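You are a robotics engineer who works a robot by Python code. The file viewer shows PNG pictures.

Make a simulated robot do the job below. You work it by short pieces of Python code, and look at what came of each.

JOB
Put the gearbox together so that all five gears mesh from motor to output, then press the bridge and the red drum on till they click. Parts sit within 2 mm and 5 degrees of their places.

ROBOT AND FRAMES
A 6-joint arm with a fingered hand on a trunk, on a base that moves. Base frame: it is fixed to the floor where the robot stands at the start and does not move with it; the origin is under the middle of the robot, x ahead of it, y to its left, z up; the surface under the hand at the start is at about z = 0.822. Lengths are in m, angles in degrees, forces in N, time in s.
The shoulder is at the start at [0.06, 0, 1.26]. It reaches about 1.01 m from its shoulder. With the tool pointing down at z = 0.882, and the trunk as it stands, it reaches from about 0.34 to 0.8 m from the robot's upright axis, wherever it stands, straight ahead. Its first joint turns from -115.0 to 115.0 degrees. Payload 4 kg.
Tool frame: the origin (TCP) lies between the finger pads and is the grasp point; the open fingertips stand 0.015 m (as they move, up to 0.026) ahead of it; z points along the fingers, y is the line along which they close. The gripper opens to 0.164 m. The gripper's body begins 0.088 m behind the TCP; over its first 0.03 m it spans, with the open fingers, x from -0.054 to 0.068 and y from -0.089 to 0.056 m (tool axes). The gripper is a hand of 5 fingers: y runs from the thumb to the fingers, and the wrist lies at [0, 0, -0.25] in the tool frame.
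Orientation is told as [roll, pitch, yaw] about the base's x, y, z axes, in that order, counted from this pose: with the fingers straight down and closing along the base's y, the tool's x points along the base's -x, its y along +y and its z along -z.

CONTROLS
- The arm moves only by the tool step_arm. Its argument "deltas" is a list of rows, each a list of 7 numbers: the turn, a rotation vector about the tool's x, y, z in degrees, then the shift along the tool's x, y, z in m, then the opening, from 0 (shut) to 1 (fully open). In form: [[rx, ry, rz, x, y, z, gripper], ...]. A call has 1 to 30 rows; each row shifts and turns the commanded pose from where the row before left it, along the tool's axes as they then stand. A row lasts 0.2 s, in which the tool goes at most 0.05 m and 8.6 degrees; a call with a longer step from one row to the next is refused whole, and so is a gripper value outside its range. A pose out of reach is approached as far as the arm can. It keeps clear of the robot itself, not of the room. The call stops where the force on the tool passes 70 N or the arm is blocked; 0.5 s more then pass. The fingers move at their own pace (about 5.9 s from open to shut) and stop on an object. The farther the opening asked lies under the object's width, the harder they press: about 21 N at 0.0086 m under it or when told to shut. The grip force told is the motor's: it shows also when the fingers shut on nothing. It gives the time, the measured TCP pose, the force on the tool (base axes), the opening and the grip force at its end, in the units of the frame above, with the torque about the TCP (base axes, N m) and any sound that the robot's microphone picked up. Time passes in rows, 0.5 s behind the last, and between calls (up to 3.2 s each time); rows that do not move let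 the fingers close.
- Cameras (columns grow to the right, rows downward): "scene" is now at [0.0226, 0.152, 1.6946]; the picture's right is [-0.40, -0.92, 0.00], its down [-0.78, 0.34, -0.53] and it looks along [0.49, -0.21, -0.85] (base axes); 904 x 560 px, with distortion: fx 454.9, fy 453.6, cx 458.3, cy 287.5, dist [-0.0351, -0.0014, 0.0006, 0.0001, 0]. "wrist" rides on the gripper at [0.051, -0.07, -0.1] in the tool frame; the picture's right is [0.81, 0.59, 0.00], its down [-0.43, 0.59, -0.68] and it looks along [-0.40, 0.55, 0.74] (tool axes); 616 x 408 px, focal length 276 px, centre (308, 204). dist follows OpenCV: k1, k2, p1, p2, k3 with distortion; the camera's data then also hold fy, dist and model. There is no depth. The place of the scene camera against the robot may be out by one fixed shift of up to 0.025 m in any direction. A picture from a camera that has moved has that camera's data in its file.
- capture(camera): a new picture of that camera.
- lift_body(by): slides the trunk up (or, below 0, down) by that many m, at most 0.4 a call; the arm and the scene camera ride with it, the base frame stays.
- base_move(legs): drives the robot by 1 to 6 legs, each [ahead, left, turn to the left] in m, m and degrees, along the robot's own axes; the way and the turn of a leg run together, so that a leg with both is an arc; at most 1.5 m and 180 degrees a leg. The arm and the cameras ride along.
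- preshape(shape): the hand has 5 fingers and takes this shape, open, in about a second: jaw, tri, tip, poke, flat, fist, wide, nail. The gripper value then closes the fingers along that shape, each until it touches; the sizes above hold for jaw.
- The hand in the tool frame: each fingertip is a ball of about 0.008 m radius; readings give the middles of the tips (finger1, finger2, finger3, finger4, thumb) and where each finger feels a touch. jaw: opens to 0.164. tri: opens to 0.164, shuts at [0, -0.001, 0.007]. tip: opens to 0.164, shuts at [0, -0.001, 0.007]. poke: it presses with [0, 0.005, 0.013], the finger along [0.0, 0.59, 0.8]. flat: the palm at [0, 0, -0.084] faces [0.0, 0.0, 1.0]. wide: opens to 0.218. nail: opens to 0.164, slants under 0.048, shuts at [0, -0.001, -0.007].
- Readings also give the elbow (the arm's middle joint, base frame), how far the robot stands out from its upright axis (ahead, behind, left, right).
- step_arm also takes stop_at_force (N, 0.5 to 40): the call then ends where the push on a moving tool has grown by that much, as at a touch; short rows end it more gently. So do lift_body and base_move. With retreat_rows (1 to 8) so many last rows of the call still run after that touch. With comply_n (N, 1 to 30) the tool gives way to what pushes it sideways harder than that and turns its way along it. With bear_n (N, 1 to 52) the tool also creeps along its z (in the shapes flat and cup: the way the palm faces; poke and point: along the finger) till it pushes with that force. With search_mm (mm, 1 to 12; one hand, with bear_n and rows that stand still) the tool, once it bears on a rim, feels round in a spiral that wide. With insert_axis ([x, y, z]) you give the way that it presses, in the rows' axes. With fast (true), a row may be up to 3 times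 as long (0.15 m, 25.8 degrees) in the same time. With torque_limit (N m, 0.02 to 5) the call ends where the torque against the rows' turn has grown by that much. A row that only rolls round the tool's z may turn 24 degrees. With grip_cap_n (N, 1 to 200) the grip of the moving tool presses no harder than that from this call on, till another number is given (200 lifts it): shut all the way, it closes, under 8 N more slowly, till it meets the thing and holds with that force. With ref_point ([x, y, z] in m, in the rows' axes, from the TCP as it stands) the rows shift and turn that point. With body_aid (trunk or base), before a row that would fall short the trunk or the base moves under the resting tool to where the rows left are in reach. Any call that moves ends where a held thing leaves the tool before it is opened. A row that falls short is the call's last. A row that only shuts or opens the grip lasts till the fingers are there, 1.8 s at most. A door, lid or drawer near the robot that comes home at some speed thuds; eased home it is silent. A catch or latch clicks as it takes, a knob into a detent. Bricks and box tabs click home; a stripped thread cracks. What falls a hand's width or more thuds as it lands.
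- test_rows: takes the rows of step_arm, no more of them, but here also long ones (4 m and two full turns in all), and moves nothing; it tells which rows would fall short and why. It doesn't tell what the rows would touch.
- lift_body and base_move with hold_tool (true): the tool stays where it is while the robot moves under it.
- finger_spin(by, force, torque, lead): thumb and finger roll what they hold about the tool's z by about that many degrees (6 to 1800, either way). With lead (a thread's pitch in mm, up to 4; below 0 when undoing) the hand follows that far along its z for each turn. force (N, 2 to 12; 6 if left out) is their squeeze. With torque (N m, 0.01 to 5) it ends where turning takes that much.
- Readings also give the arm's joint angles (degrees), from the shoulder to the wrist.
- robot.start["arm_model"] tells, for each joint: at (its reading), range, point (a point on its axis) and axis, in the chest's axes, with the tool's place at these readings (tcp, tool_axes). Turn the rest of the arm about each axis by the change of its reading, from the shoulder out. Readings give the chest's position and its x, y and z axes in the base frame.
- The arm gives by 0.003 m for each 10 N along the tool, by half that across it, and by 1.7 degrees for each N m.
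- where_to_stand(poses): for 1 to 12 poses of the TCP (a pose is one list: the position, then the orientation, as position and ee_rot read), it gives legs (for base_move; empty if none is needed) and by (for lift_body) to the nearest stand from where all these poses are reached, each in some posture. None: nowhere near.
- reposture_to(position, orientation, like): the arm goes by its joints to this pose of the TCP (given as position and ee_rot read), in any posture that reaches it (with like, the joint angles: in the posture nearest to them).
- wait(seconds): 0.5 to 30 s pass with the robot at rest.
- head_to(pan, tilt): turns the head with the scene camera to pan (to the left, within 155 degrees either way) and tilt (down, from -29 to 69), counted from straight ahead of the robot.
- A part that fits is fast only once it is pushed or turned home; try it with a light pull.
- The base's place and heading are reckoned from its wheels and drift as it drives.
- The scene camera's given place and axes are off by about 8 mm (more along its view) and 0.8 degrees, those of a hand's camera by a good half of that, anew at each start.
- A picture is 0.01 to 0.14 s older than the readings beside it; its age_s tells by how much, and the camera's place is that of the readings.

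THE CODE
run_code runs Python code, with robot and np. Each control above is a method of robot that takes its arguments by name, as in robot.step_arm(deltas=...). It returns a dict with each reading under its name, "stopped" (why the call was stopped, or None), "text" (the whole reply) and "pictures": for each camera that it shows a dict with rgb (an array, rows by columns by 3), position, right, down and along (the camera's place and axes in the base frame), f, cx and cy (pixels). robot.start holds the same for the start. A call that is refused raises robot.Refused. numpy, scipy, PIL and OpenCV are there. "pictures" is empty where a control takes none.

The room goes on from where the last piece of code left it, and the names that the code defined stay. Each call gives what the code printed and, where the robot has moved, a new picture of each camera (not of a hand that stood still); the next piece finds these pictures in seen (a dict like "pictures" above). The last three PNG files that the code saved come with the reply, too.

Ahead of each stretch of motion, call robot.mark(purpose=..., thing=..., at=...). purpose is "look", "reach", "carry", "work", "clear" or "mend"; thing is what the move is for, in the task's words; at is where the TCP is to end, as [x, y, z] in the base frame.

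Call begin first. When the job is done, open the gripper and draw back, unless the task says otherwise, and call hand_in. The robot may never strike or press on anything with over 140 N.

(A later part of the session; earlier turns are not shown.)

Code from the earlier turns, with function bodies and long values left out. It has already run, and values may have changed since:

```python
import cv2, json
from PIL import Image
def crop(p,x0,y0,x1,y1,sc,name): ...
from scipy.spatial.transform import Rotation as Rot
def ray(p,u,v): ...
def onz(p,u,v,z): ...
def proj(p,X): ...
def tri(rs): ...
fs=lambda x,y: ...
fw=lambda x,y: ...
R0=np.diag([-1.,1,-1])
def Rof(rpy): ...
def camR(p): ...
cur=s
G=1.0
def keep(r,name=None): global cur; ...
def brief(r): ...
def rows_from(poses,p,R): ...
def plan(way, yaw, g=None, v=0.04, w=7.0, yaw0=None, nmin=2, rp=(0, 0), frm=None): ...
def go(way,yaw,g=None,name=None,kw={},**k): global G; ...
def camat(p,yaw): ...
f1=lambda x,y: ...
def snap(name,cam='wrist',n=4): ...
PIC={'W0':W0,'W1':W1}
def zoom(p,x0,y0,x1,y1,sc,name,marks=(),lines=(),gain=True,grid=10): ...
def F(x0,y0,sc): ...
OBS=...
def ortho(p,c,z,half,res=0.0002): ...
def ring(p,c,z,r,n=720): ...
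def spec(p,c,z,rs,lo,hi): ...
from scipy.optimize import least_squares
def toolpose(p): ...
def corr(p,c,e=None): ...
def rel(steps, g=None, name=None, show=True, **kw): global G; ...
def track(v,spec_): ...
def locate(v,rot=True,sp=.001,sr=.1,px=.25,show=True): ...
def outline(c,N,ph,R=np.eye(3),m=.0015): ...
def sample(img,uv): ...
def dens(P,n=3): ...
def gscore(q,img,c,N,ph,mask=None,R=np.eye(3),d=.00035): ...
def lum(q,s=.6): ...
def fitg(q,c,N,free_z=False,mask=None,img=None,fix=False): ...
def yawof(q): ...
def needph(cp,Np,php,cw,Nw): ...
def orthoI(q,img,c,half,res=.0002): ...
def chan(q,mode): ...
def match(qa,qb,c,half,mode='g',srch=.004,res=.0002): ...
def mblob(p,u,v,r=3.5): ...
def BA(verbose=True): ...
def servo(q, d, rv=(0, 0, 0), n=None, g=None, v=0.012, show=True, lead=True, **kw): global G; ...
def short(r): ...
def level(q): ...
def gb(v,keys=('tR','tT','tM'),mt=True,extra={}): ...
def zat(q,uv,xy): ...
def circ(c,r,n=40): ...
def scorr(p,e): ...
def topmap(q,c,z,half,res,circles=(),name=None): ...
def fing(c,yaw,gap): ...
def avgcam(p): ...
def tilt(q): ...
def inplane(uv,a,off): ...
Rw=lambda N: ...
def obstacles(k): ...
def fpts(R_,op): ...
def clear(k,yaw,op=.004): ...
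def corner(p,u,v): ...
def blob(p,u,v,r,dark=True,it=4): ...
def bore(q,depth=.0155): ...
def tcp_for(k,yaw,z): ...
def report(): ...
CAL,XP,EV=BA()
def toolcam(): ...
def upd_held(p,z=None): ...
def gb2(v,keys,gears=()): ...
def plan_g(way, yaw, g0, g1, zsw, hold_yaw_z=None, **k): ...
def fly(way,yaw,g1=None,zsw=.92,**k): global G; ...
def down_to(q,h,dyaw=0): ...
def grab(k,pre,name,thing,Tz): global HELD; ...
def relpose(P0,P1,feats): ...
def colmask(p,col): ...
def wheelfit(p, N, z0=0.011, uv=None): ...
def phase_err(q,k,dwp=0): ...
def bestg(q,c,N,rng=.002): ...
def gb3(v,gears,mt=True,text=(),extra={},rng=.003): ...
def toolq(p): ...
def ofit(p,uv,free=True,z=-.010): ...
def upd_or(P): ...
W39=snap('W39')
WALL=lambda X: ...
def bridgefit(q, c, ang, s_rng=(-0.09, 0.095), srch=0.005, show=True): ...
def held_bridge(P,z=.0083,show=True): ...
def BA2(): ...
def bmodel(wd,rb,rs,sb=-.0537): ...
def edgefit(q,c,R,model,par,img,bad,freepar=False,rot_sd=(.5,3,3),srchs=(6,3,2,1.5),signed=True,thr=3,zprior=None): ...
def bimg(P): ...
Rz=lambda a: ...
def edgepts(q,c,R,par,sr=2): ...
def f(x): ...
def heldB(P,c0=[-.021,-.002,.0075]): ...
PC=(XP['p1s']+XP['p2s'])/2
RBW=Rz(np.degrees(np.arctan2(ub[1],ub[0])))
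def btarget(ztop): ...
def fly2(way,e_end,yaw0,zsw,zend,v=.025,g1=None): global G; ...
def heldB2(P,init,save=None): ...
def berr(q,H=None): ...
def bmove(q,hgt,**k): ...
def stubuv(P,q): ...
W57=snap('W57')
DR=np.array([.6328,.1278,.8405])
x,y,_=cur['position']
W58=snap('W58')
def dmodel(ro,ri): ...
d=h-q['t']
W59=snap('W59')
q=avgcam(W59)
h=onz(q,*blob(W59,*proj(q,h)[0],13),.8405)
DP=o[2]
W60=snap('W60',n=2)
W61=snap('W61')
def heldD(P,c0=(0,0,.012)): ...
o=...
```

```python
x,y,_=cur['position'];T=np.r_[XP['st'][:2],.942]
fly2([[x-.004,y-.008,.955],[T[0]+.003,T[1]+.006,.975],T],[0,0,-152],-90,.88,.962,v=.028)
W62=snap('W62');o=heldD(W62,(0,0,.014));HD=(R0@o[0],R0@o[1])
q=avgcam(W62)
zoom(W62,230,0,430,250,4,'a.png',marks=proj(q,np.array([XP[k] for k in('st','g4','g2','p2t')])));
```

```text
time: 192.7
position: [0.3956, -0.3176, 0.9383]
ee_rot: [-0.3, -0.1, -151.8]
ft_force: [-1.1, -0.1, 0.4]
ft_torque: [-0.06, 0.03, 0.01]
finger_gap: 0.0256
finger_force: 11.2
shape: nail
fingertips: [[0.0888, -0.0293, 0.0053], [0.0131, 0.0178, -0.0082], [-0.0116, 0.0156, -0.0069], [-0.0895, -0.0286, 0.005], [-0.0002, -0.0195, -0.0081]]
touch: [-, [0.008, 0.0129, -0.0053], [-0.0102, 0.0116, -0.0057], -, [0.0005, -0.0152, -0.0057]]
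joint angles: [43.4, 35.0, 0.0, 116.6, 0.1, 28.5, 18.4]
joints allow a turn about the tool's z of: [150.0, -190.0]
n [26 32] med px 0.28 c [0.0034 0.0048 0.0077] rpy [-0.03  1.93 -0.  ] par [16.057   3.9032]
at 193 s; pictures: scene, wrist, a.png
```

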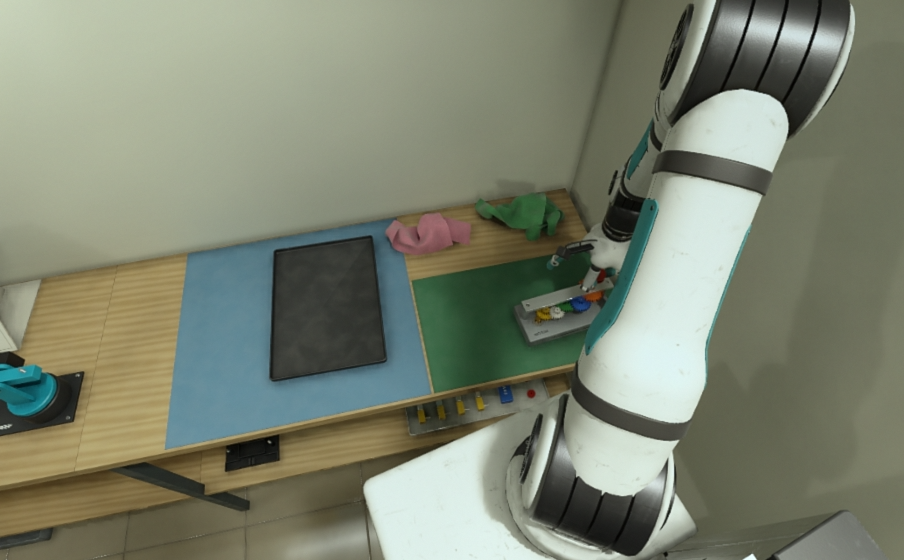

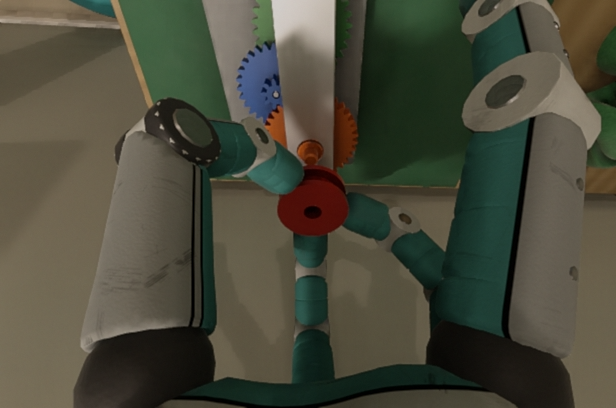

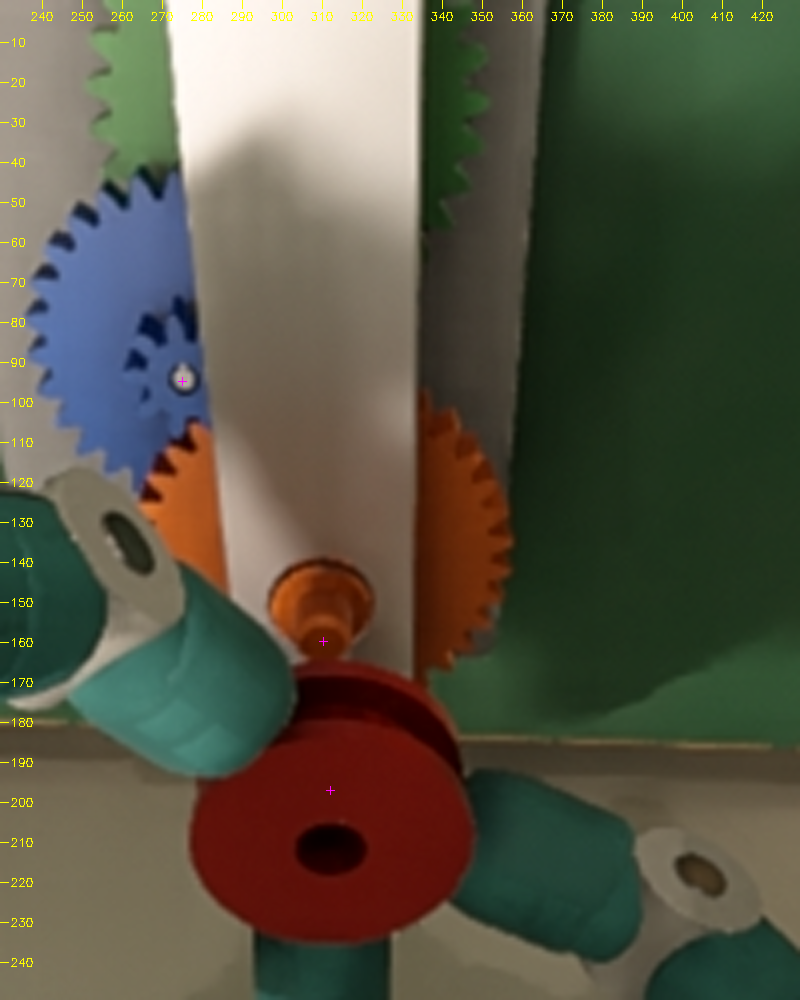

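```python
def heldD(P,c0=(0,0,.014)):
    qt=toolq(P);h=onz(qt,*blob(P,*proj(qt,c0)[0],13),c0[2]);a=P['rgb'].astype(np.float32);img=cv2.GaussianBlur(a[...,0]-a[...,1],(0,0),.5)
    return edgefit(qt,h,np.eye(3),dmodel,DP,img,np.zeros_like(img),rot_sd=(1,1,.01),srchs=(2.5,1.5),zprior=(c0[2],.0003))
heldD(W61);o=heldD(W62);HD=(R0@o[0],R0@o[1])
def locD(v,stub=None):
    P=PIC[v];q=avgcam(P)
    OBS[v]=dict(s4p=blob(dict(rgb=np.repeat(P['rgb'][...,:1],3,2)),*proj(q,XP['s4p'])[0],4.5,dark=False,it=8))
    if stub:OBS[v]['st']=stub
    q=locate(v,show=False)
    # bridge edges and rim of the big hole
    Pm,N,K=bmodel(.026,.0072,.003);X=np.r_[PC[:2],PC[2]+.008]+Pm@RBW.T;Nw=N@RBW.T;U=proj(q,X);Tn=proj(q,X+1e-4*np.cross([0,0,1],Nw))-U;Nn=np.stack([Tn[:,1],-Tn[:,0]],1);Nn/=np.linalg.norm(Nn,axis=1)[:,None]
    im=cv2.GaussianBlur(P['rgb'].astype(np.float32),(0,0),.5);t=np.arange(-2.5,2.51,.05);S=U[:,None]+t[None,:,None]*Nn[:,None]
    g=np.sqrt(sum((sample(im[...,k],S-.6*Nn[:,None])-sample(im[...,k],S+.6*Nn[:,None]))**2 for k in range(3)));i=g.argmax(1)
    ok=(g.max(1)>10)&(i>0)&(i<len(t)-1)&(U.min(1)>2)&(U[:,1]<150)&(K<2);M=U+t[i][:,None]*Nn;kk=list(OBS[v])
    def f(e):
        qq=corr(P,CAL,e);return np.r_[((proj(qq,X[ok])-M[ok])*Nn[ok]).sum(1)/1.0,((proj(qq,np.array([XP[k] for k in kk]))-np.array([OBS[v][k] for k in kk]))/.3).ravel(),(e[:3]-(P['tcp']-toolpose(P)[0])/2)/.0007,e[3:]/np.radians(.1)]
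    so=least_squares(f,np.zeros(6),x_scale=.001,loss='soft_l1');q=corr(P,CAL,so.x);print(v,q['t'],so.x[:3]*1e3,ok.sum(),np.median(abs(so.fun[:ok.sum()])).round(2),(so.fun[ok.sum():-6]*.3).round(2),OBS[v]);return q
XP['s4p']=XP['g4']-[0,0,.001]
def derr(q):
    R=q['R']@HD[1];b=q['t']+q['R']@HD[0]-R[:,2]*.014;rv=np.degrees(np.cross(R[:,2],[0,0,1]));print('stub top - bore bottom mm',((XP['st']-b)*1e3).round(2),rv.round(2));return XP['st']-b,rv
q=locD('W62',F(230,0,4)(325,638));d,rv=derr(q)
zoom(W62,260,80,350,175,10,'a.png',marks=proj(q,XP['s4p']),lines=[proj(q,circ(XP['st'],.0039)),proj(q,circ(XP['st']-[0,0,.008],.007))]);
```

```text
n [60 36] med px 0.21 c [0.0002 0.0006 0.0139] rpy [-0.64 -0.47  0.  ] par [16.057   3.9032]
n [60 36] med px 0.27 c [0.0012 0.0017 0.012 ] rpy [1.15 0.28 0.  ] par [16.057   3.9032]
W62 [ 0.3955 -0.3171  0.9391] [-0.0524  0.      1.2396] 91 0.22 [ 0.23 -0.13 -0.48  0.11] {'s4p': (275.42704626334523, 93.93327402135233), 'st': (310.875, 159.125)}
stub top - bore bottom mm [ -0.08   3.49 -23.82] [ 0.77  0.75 -0.  ]
at 193 s; pictures: a.png
```

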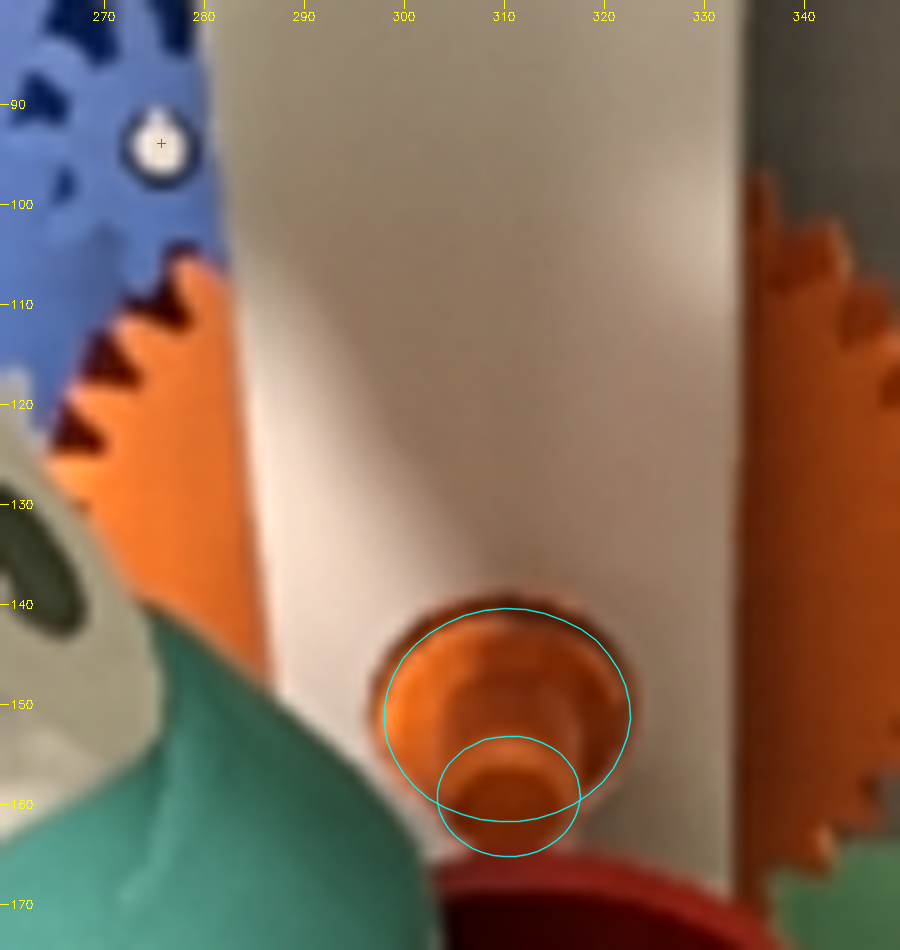

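```python
def updD(P):
    global HD
    qt=toolq(P);uv=blob(P,312.5,212,13);h=onz(qt,*uv,.014);HD=(R0@h,R0@Rot.from_euler('y',.3,degrees=True).as_matrix());print('drum',uv,h)
updD(W61);updD(W62);d,rv=derr(q)
servo(q,d+[0,0,.003],rv*.6,v=.007)
W63=snap('W63');updD(W63);q=locD('W63');d,rv=derr(q)
zoom(W63,230,60,400,250,5,'a.png',marks=proj(q,XP['s4p']),lines=[proj(q,outline(XP['w5'],36,.4))]);
```

```text
drum (313.0958951812998, 212.1815174335089) [-0.0001  0.0004  0.014 ]
drum (312.1500144383483, 211.7647993069593) [ 0.0001 -0.0001  0.014 ]
stub top - bore bottom mm [ -0.13   1.14 -25.87] [-0.25  0.23  0.  ]
time: 194.0 | position: [0.3955, -0.3151, 0.9142] | ee_rot: [-0.3, -0.1, -151.8] | ft_force: [0.7, 1.2, -0.1] | ft_torque: [-0.05, -0.02, -0.02] | finger_gap: 0.0256 | finger_force: 10.9 | joint angles: [43.4, 38.1, 0.0, 116.0, 0.1, 26.0, 18.5]
drum (312.4209891071482, 211.79885941884675) [0.    0.    0.014]
W63 [ 0.3952 -0.3161  0.9163] [1.8987 0.0678 0.6254] 74 0.35 [ 0.34 -0.  ] {'s4p': (272.83333333333337, 114.55144032921814)}
stub top - bore bottom mm [ 0.1   0.16 -3.04] [-0.28  0.12  0.  ]
at 194 s; pictures: scene, wrist, a.png
```

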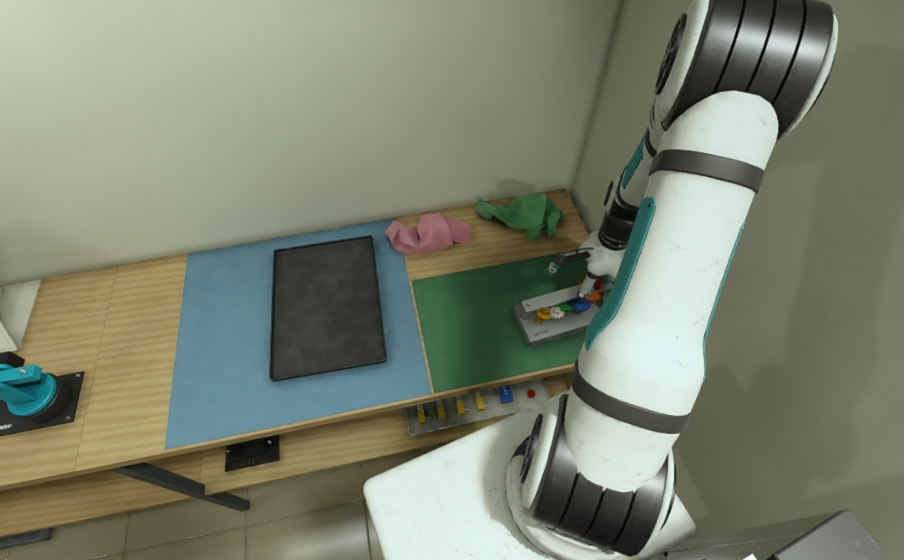

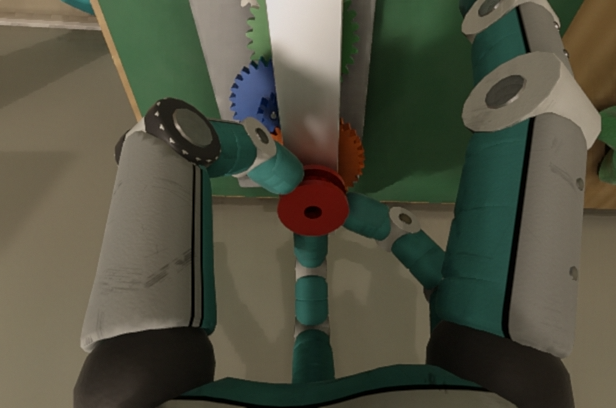

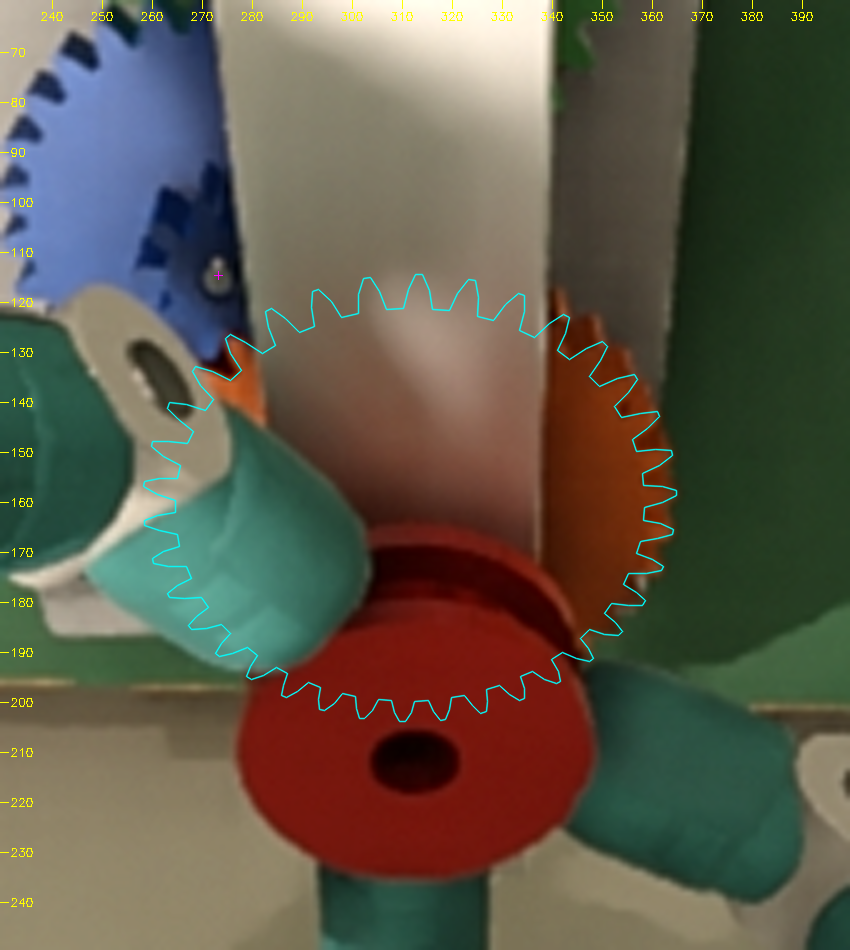

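```python
robot.mark(purpose='work',thing='red drum',at=[0.3953,-0.3159,0.9055])
r=rel([(0,0,-.001)]*16,stop_at_force=10)
W64=snap('W64');updD(W64);q=locD('W64');d,rv=derr(q)
zoom(W64,230,80,400,260,5,'a.png',marks=proj(q,XP['s4p']));
```

```text
time: 197.6
position: [0.3948, -0.3142, 0.9069]
ee_rot: [-0.3, -0.1, -151.8]
ft_force: [-0.6, 1.1, 1.5]
ft_torque: [0.0, 0.0, -0.02]
finger_gap: 0.0254
finger_force: 15.6
shape: nail
fingertips: [[0.0888, -0.0293, 0.0053], [0.0131, 0.0178, -0.0082], [-0.0125, 0.0154, -0.0075], [-0.0895, -0.0286, 0.005], [-0.0002, -0.0195, -0.0081]]
touch: [-, [0.0078, 0.0139, -0.0038], [-0.0109, 0.0107, -0.0032], -, [0.0001, -0.0144, -0.0033]]
joint angles: [43.3, 39.4, 0.0, 115.7, 0.1, 25.0, 18.5]
joints allow a turn about the tool's z of: [150.0, -190.0]
heard: snap
stopped in row 15: the force on the tool changed by as much as was asked; the commanded pose now lies on the row's line, as far along as the tool got
drum (312.6669160743235, 212.49046015712682) [0.0002 0.0004 0.014 ]
W64 [ 0.3914 -0.3206  0.9074] [-2.6118 -5.2732  1.3291] 8 1.87 [-0.19  0.09] {'s4p': (277.63194444444446, 112.51388888888886)}
stub top - bore bottom mm [3.83 5.12 5.88] [-0.28  0.12  0.  ]
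at 198 s; pictures: scene, wrist, a.png
```

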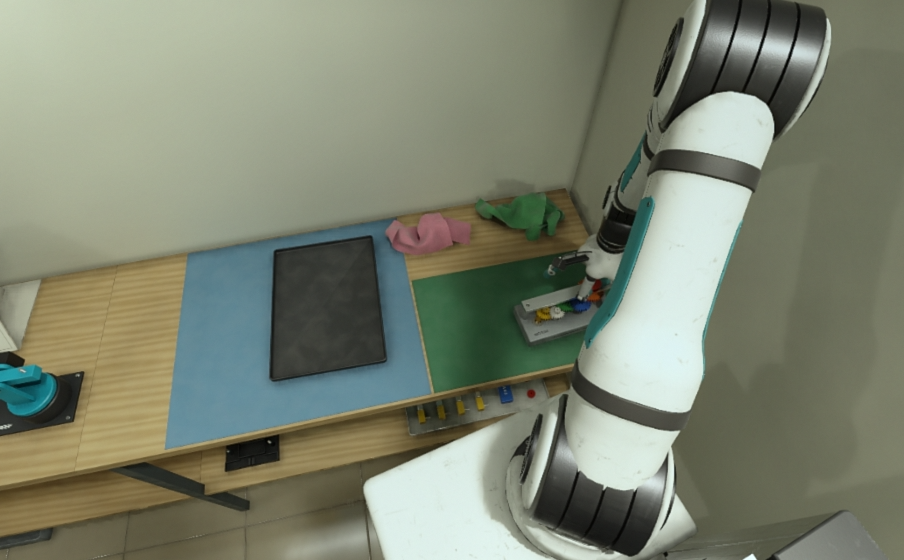

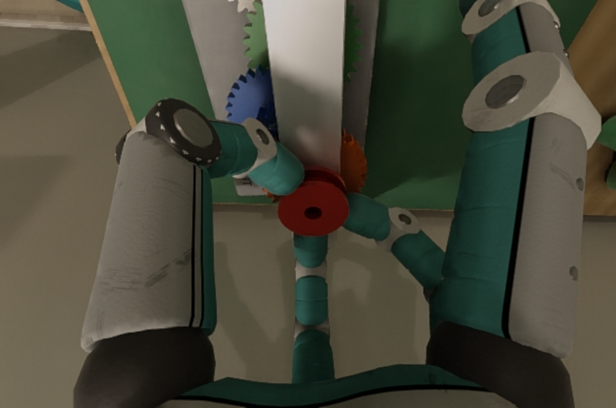

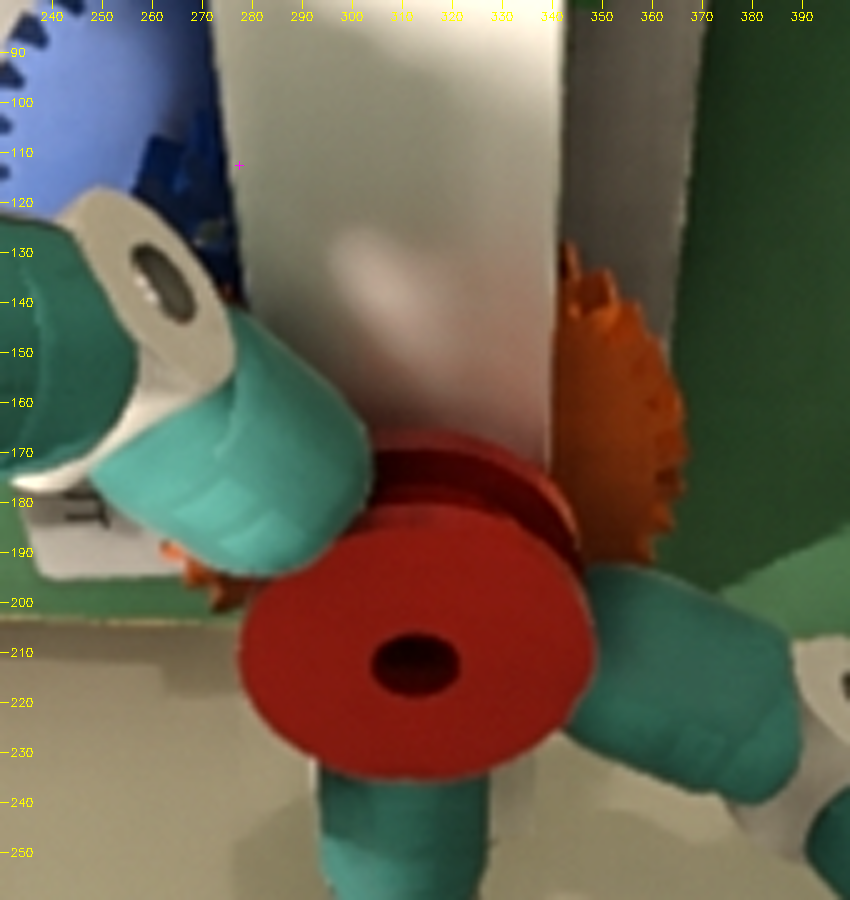

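```python
def locE(v):
    # blue wheel's teeth and the bridge's edges
    P=PIC[v];qr=locD('W62',F(230,0,4)(325,638));q=avgcam(P);X=[];U=[]
    for uv,z,hf in(((243,68),.8865,.005),((241,92),.8865,.005),((262,46),.8865,.004),((255,22),.8785,.005),((349,26),.8785,.005)):
        x=onz(qr,*uv,z);u,sc=match(qr,q,x,hf,srch=.0026)
        if sc>.7:X.append(x);U.append(u)
    X=np.array(X);U=np.array(U);uvh=blob(P,312.5,212,13)
    def f(e):
        qq=corr(P,CAL,e);return np.r_[((proj(qq,X)-U)/.25).ravel(),(e[:3]-(P['tcp']-toolpose(P)[0])/2)/.0007,e[3:]/np.radians(.1)]
    so=least_squares(f,np.zeros(6),x_scale=.001,loss='soft_l1');q=corr(P,CAL,so.x);print('=>',v,len(X),q['t'],'drum top z',zat(q,uvh,XP['st']));return q
locE('W63');locE('W64')
r=rel([(0,0,0)]*5,bear_n=12,show=False);short(r)
W65=snap('W65');locE('W65')
r=rel([(0,0,.0012)]*5+[(0,0,0)]*2,show=False);short(r)
W66=snap('W66');locE('W66')
Image.fromarray(np.hstack([zoom(P,255,100,375,250,4,None) for P in(W64,W65,W66)])).save('a.png')
```

```text
W62 [ 0.3955 -0.3171  0.9391] [-0.0524  0.      1.2396] 91 0.22 [ 0.23 -0.13 -0.48  0.11] {'s4p': (275.42704626334523, 93.93327402135233), 'st': (310.875, 159.125)}
=> W63 4 [ 0.3951 -0.316   0.916 ] drum top z (np.float64(0.9301475416022358), array([-0.2347,  0.0275]))
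W62 [ 0.3955 -0.3171  0.9391] [-0.0524  0.      1.2396] 91 0.22 [ 0.23 -0.13 -0.48  0.11] {'s4p': (275.42704626334523, 93.93327402135233), 'st': (310.875, 159.125)}
=> W64 4 [ 0.3951 -0.3152  0.9075] drum top z (np.float64(0.9214104278904545), array([-0.2046,  0.0245]))
time: 198.9 | position: [0.3944, -0.3143, 0.9069] | ee_rot: [0.1, 0.0, -151.8] | ft_force: [0.8, 3.6, 10.5] | mean force: [0.25, 1.93, 10.03] | ft_torque: [0.0, 0.03, 0.01] | finger_gap: 0.0268 | finger_force: 16.2 | joint angles: [43.3, 39.6, 0.0, 115.6, 0.1, 24.8, 18.4]
W62 [ 0.3955 -0.3171  0.9391] [-0.0524  0.      1.2396] 91 0.22 [ 0.23 -0.13 -0.48  0.11] {'s4p': (275.42704626334523, 93.93327402135233), 'st': (310.875, 159.125)}
=> W65 4 [ 0.3951 -0.3154  0.9068] drum top z (np.float64(0.9214438683567445), array([-0.2699,  0.0311]))
time: 200.6 | position: [0.395, -0.3153, 0.906] | ee_rot: [-0.3, 0.0, -152.0] | ft_force: [-0.8, 2.8, -1.7] | mean force: [-0.99, 2.65, -1.47] | ft_torque: [0.04, 0.0, 0.04] | finger_gap: 0.0255 | finger_force: 15.9 | joint angles: [43.4, 39.4, 0.0, 115.6, 0.2, 25.2, 18.4]
W62 [ 0.3955 -0.3171  0.9391] [-0.0524  0.      1.2396] 91 0.22 [ 0.23 -0.13 -0.48  0.11] {'s4p': (275.42704626334523, 93.93327402135233), 'st': (310.875, 159.125)}
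=> W66 4 [ 0.3949 -0.3155  0.9081] drum top z (np.float64(0.9217899749284861), array([-0.3018,  0.0359]))
at 201 s; pictures: scene, wrist, a.png
```

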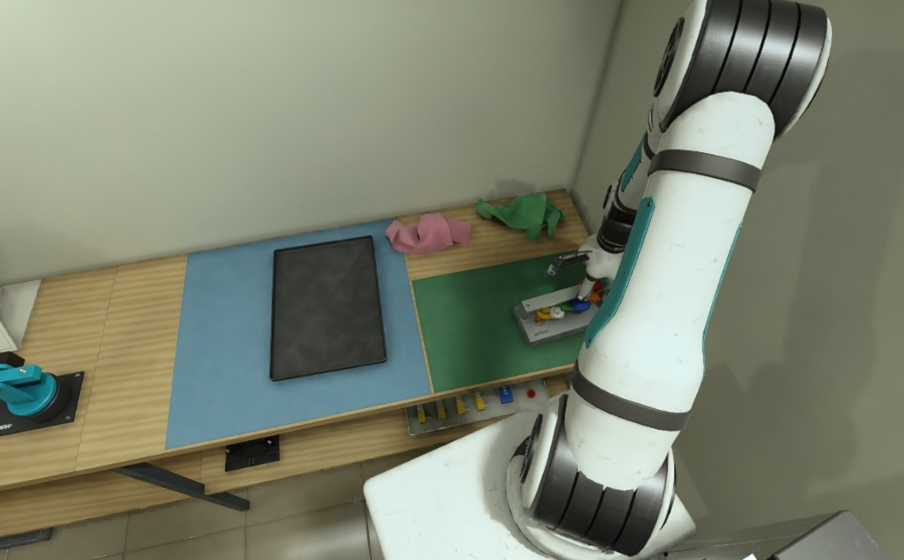

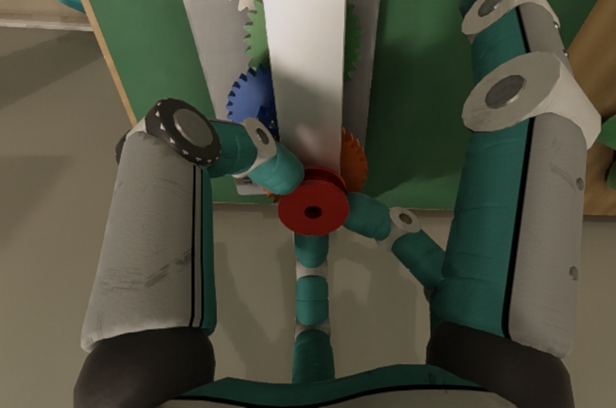

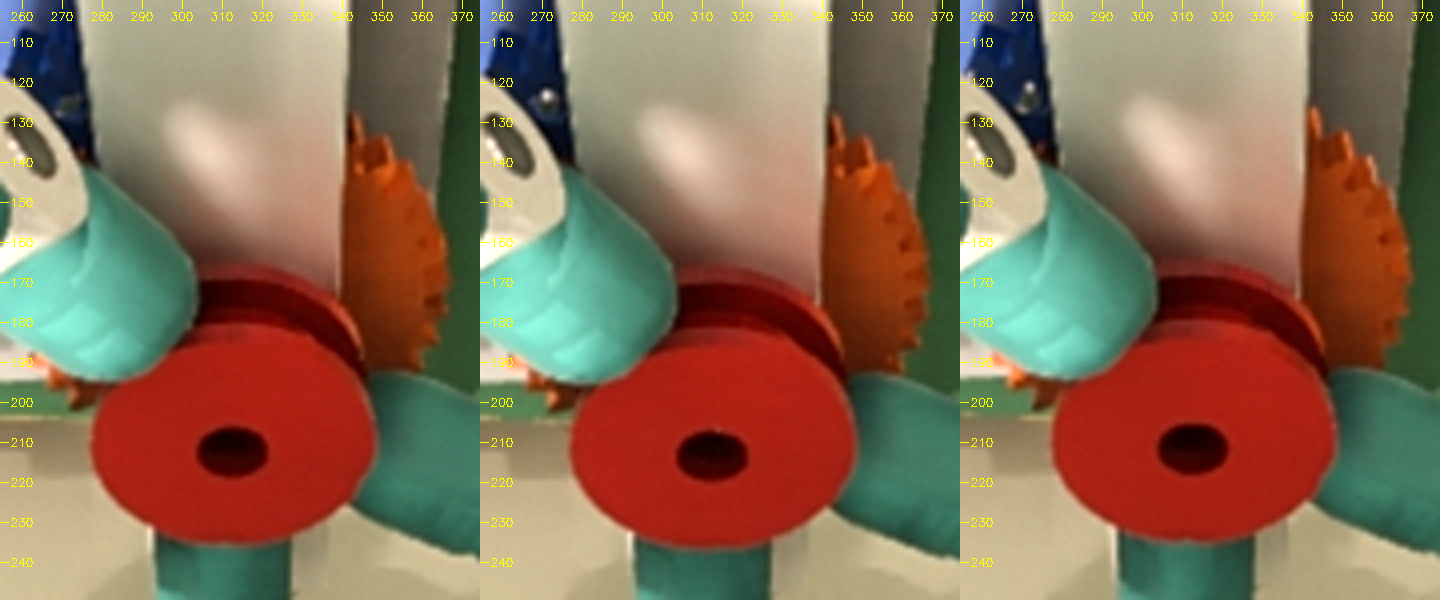

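```python
r=rel([(0,.0002,.0008)]*2+[(0,0,0)]*2,show=False);short(r)
W67=snap('W67');locE('W67')
# hub height from earlier pictures
qq=locate('W39',show=False)
ims=[zoom(W39,280,165,330,220,10,None,lines=[proj(qq,circ(XP['w5']+[0,0,hh],.007)),proj(qq,circ(XP['st'],.004))]) for hh in(.011,.012,.013)]
Image.fromarray(np.hstack(ims)).save('a.png')
Image.fromarray(np.hstack([zoom(P,255,100,375,250,5,None) for P in(W65,W67)])).save('b.png')
```

```text
time: 201.5 | position: [0.3948, -0.3148, 0.9087] | ee_rot: [-0.2, 0.0, -152.0] | ft_force: [-0.5, 0.9, -0.2] | mean force: [-0.81, 1.18, -0.59] | ft_torque: [0.05, -0.01, -0.01] | finger_gap: 0.0255 | finger_force: 11.0 | joint angles: [43.3, 39.1, 0.0, 115.8, 0.2, 25.2, 18.5]
W62 [ 0.3955 -0.3171  0.9391] [-0.0524  0.      1.2396] 91 0.22 [ 0.23 -0.13 -0.48  0.11] {'s4p': (275.42704626334523, 93.93327402135233), 'st': (310.875, 159.125)}
=> W67 4 [ 0.3949 -0.3154  0.9096] drum top z (np.float64(0.9231205382301402), array([-0.3695,  0.044 ]))
at 202 s; pictures: scene, wrist, a.png, b.png
```

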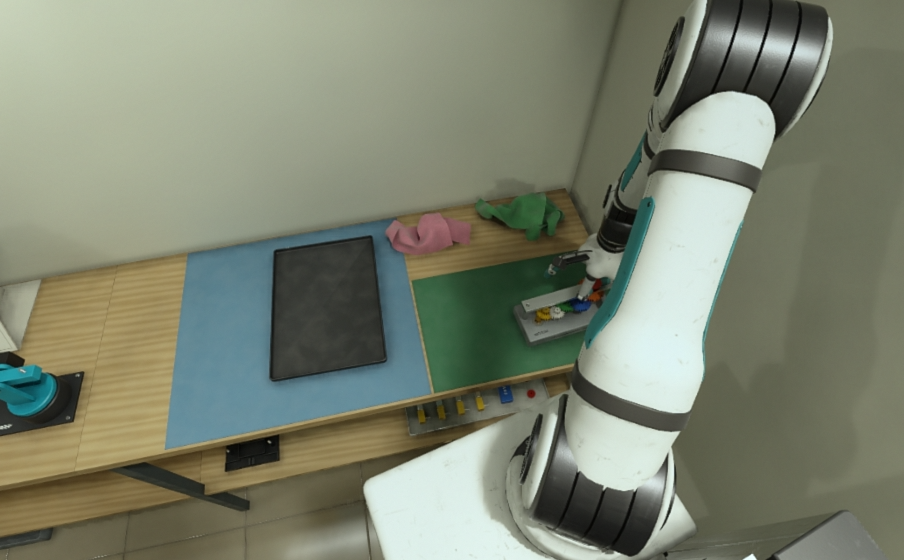

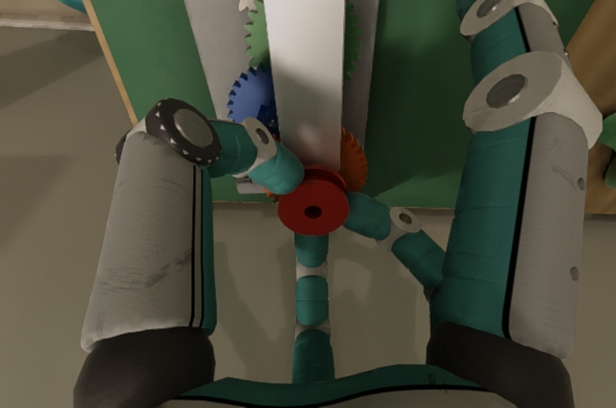

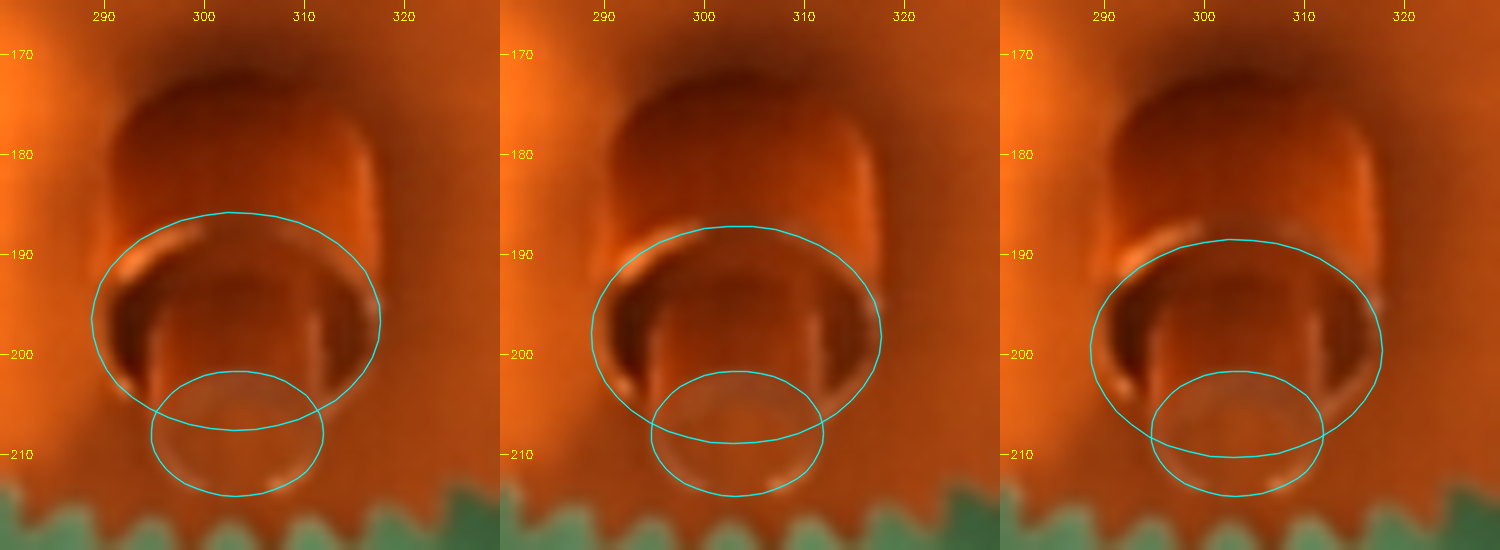

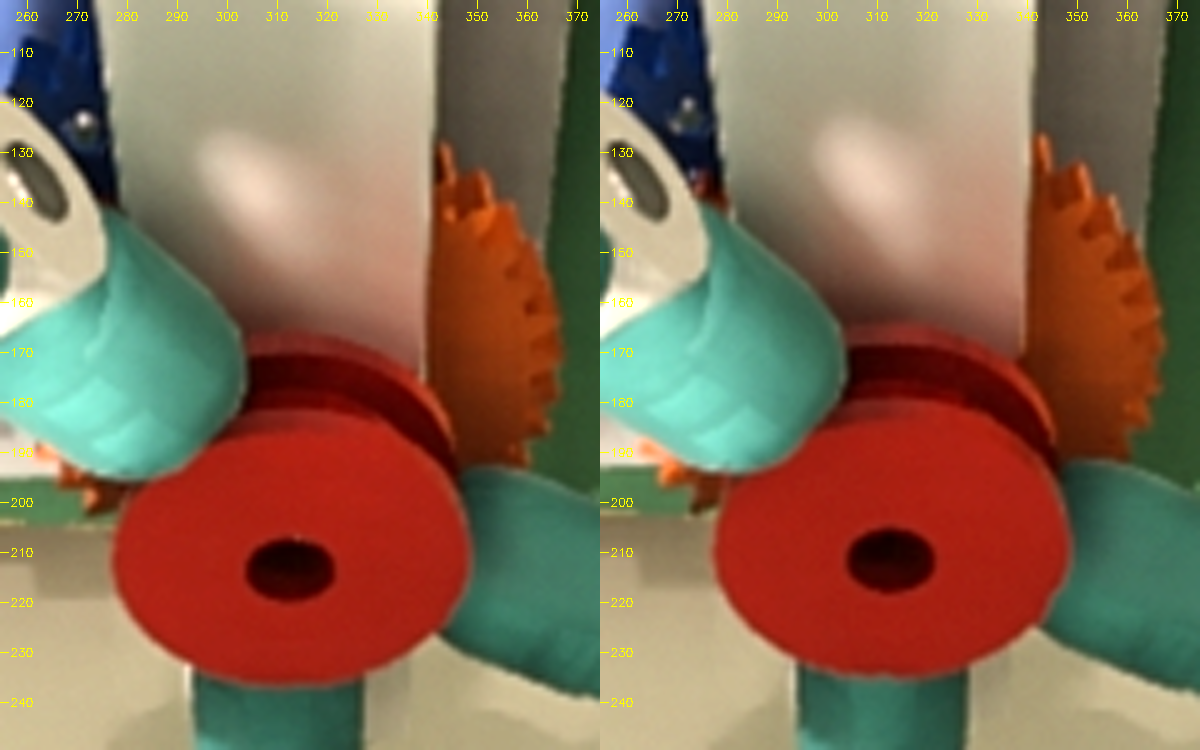

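```python
import io,contextlib
with contextlib.redirect_stdout(io.StringIO()):Q={v:locE(v) for v in('W63','W64','W65','W66','W67')}
def rise(qa,qb,uv,z,hf):
    x=onz(qa,*uv,z);u,sc=match(qa,qb,x,hf,mode='rb',srch=.003);zz,res=zat(qb,u,x);return round((zz-z)*1e3,2),res.round(2).tolist(),round(sc,2)
for v in('W63','W64','W66','W67'):
    print(v,[rise(Q['W65'],Q[v],uv,.893,hf) for uv,hf in(((364,166),.005),((361,183),.004),((356,141),.004),((268,197),.0025))],'plate corner',rise(Q['W65'],Q[v],(238,193),.853,.005))
Image.fromarray(np.hstack([ortho(Q[v],XP['w5'],.8945,.04,.00012) for v in('W65','W67')])).save('a.png')
```

```text
W63 [(np.float64(-1.82), [0.1, 0.02], 1.0), (np.float64(-1.71), [0.18, 0.03], 0.98), (np.float64(-1.51), [-0.17, -0.03], 0.99), (np.float64(-2.29), [1.17, -0.42], -0.29)] plate corner (np.float64(-0.39), [0.33, -0.18], 0.97)
W64 [(np.float64(-0.09), [0.06, 0.01], 1.0), (np.float64(-0.11), [-0.05, -0.01], 1.0), (np.float64(0.1), [-0.05, -0.01], 1.0), (np.float64(0.1), [-0.06, 0.02], 0.98)] plate corner (np.float64(-0.05), [-0.14, 0.08], 0.98)
W66 [(np.float64(-0.05), [0.07, 0.01], 1.0), (np.float64(0.02), [0.1, 0.02], 0.99), (np.float64(0.02), [-0.29, -0.05], 0.99), (np.float64(0.71), [0.12, -0.05], 0.96)] plate corner (np.float64(0.09), [0.14, -0.08], 0.97)
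W67 [(np.float64(1.42), [0.05, 0.01], 1.0), (np.float64(1.51), [0.13, 0.02], 0.99), (np.float64(1.43), [-0.26, -0.05], 0.99), (np.float64(1.96), [0.04, -0.02], 0.95)] plate corner (np.float64(-0.33), [-0.13, 0.07], 0.97)
at 202 s; pictures: a.png
```

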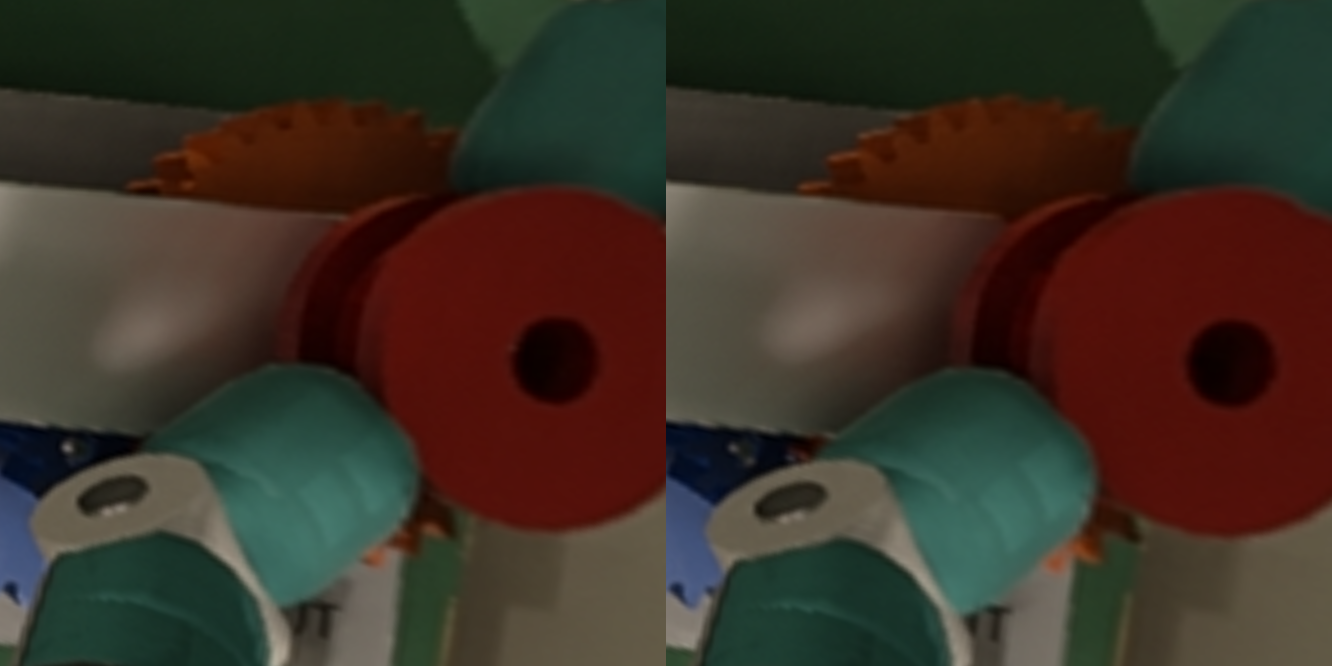

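```python
r=rel([(0,0,-.0008)]*2+[(0,0,0)]*4,bear_n=8);W68=snap('W68')
robot.mark(purpose='clear',thing='red drum',at=[0.395,-0.315,0.95])
r=rel([(0,0,.002),(0,0,.001),(0,0,0),(0,0,0)],g=0.044/0.164,stop_at_force=15)
W69=snap('W69')
with contextlib.redirect_stdout(io.StringIO()):Q.update({v:locE(v) for v in('W68','W69')})
for v in('W63','W65','W68','W69'):print(v,Q[v]['t'],zat(Q[v],blob(PIC[v],312.5,212,13),XP['st']))
Image.fromarray(np.hstack([zoom(PIC[v],250,100,375,245,6,None,lines=[proj(Q[v],outline(XP['w5'],36,.4))]) for v in('W63','W69')])).save('a.png')
```

```text
time: 202.9
position: [0.3947, -0.3158, 0.907]
ee_rot: [-0.2, 0.0, -151.9]
ft_force: [-1.5, 0.6, 6.9]
mean force: [-1.02, 1.41, 8.64]
ft_torque: [0.03, 0.04, 0.02]
finger_gap: 0.0264
finger_force: 16.1
shape: nail
fingertips: [[0.0885, -0.0296, 0.0058], [0.0131, 0.0178, -0.0082], [-0.0117, 0.016, -0.008], [-0.0895, -0.0286, 0.005], [-0.0002, -0.0195, -0.0081]]
touch: [-, [0.0083, 0.0137, -0.0033], [-0.0119, 0.0111, -0.0031], -, [0.0015, -0.0145, -0.0041]]
joint angles: [43.3, 39.5, 0.0, 115.6, 0.2, 24.9, 18.4]
joints allow a turn about the tool's z of: [150.0, -190.0]
time: 204.2
position: [0.3951, -0.3162, 0.9066]
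ee_rot: [-0.3, 0.0, -151.9]
ft_force: [0.2, -0.3, 0.2]
mean force: [0.03, -0.26, 0.29]
ft_torque: [-0.01, 0.0, 0.0]
finger_gap: 0.0463
finger_force: 0.1
shape: nail
fingertips: [[0.1052, -0.0334, -0.0035], [0.0175, 0.0246, -0.0089], [-0.0174, 0.0232, -0.0079], [-0.1058, -0.0343, -0.0042], [-0.0006, -0.0303, -0.0081]]
joint angles: [43.3, 39.5, 0.0, 115.6, 0.1, 24.9, 18.5]
joints allow a turn about the tool's z of: [150.0, -190.0]
W63 [ 0.3951 -0.316   0.916 ] (np.float64(0.9301475416022358), array([-0.2347,  0.0275]))
W65 [ 0.3951 -0.3154  0.9068] (np.float64(0.9214438683567445), array([-0.2699,  0.0311]))
W68 [ 0.3952 -0.3153  0.9071] (np.float64(0.9212230262967646), array([-0.1708,  0.0199]))
W69 [ 0.3952 -0.316   0.9069] (np.float64(0.9216666892247651), array([-0.3748,  0.0488]))
at 204 s; pictures: scene, wrist, a.png
```

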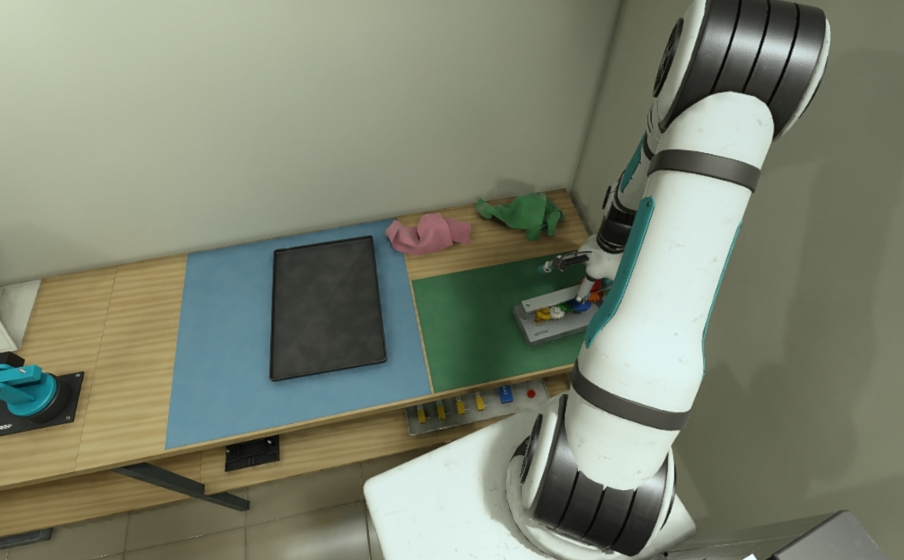

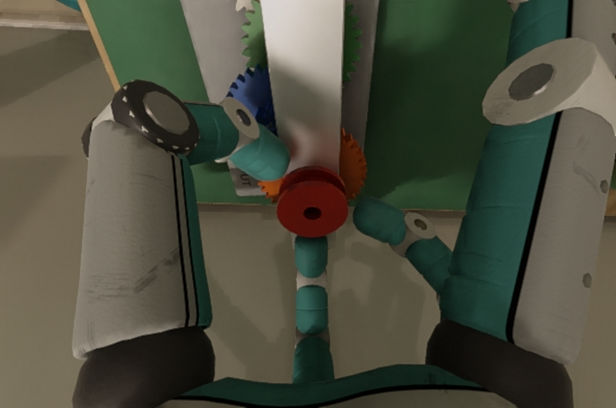

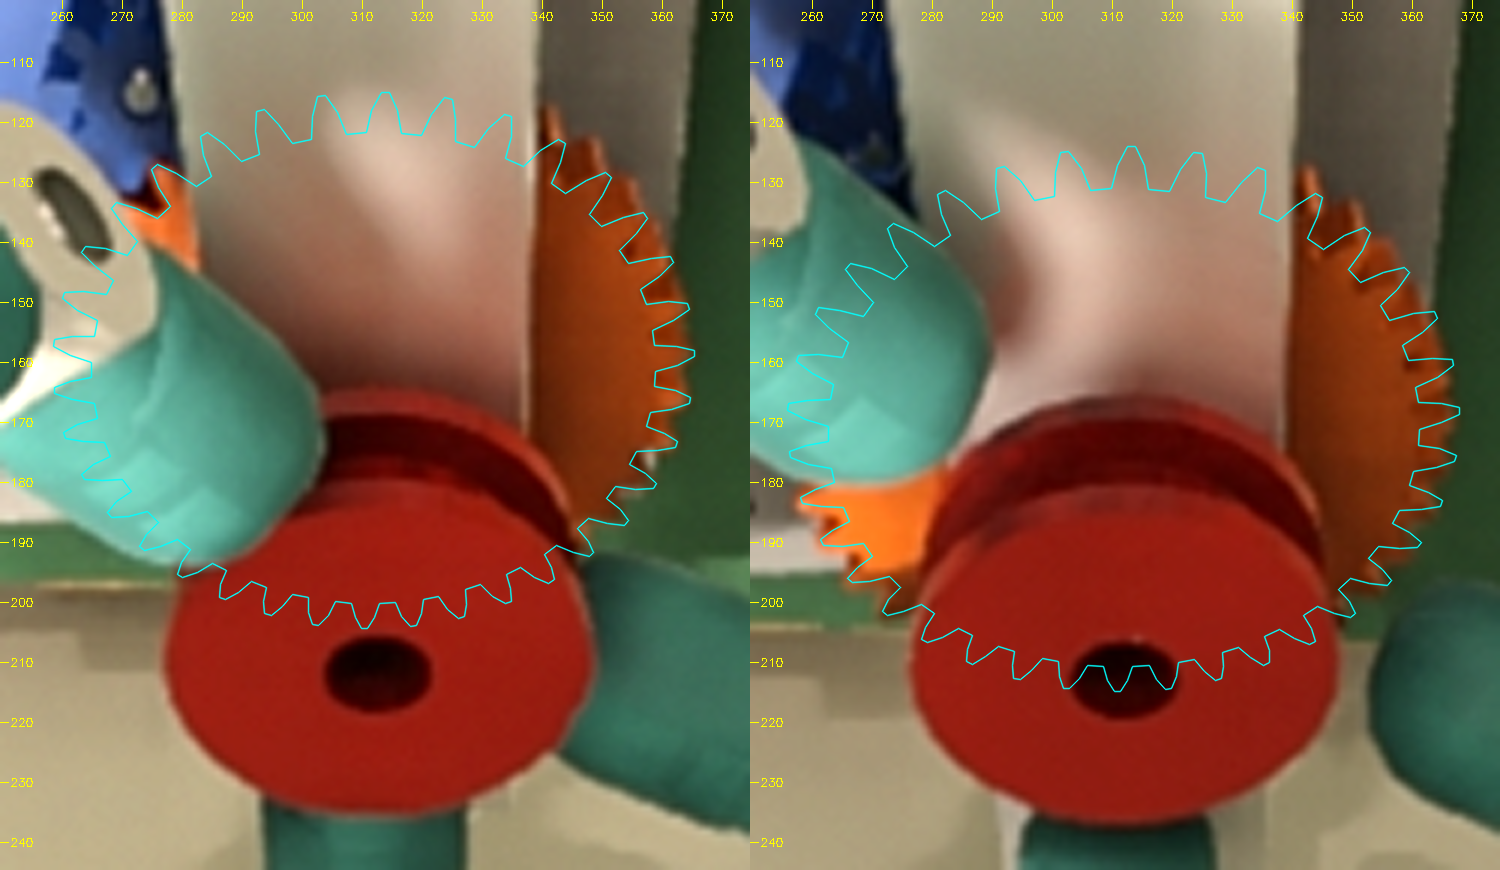

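```python
Tend=[0.375,-0.215,0.975]
Xs=np.array([XP['p1t'],XP['p2t'],XP['st']+[0,0,.008],XP['mt']]);print(proj(camat(Tend,-95),Xs).round())
robot.mark(purpose='clear',thing='gearbox',at=Tend)
x,y,_=cur['position']
p0=np.array(cur['position']);R=Rof(cur['ee_rot']);rows=plan([[x,y,.955],[x-.006,y+.035,.975],Tend],cur['ee_rot'][2],rp=cur['ee_rot'][:2],v=.009)
P=p0+np.cumsum(np.array(rows)[:,3:6]@R.T,0);n=len(P);i0=int(np.argmax(P[:,1]>y+.012));a=np.clip((np.arange(n)-i0)/(n-1-i0),0,1)
poses=[(P[i],Rof([0,0,-152+57*a[i]]),1.0 if i>=i0 else G) for i in range(n)]
print(n,i0,min(WALL(p+Q_@[-.1135,-.037,-.011])-.009 for p,Q_,g in poses),min(WALL(p+Q_@[-.053,.073,0])-.02 for p,Q_,g in poses[i0:]))
r=keep(robot.step_arm(deltas=rows_from(poses,p0,R)));G=1.0;brief(r)
W70=snap('W70');zoom(W70,170,30,450,250,5,'a.png');
```

```text
[[390. 123.]
 [207. 229.]
 [231. 229.]
 [342.  99.]]
19 7 0.0445724989848589 8.786315292937802e-06
time: 208.5
position: [0.3745, -0.214, 0.973]
ee_rot: [0.3, -0.4, -95.0]
ft_force: [0.0, 0.4, 0.0]
ft_torque: [-0.02, 0.01, -0.01]
finger_gap: 0.1643
finger_force: 0.1
shape: nail
fingertips: [[0.1124, -0.0356, -0.0107], [0.0517, 0.071, 0.0074], [-0.053, 0.0732, 0.0072], [-0.1122, -0.0368, -0.0109], [0.0003, -0.0901, 0.0074]]
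joint angles: [34.0, 21.9, 0.0, 132.5, -0.5, 25.1, -28.5]
joints allow a turn about the tool's z of: [200.0, -140.0]
at 209 s; pictures: scene, wrist, a.png
```

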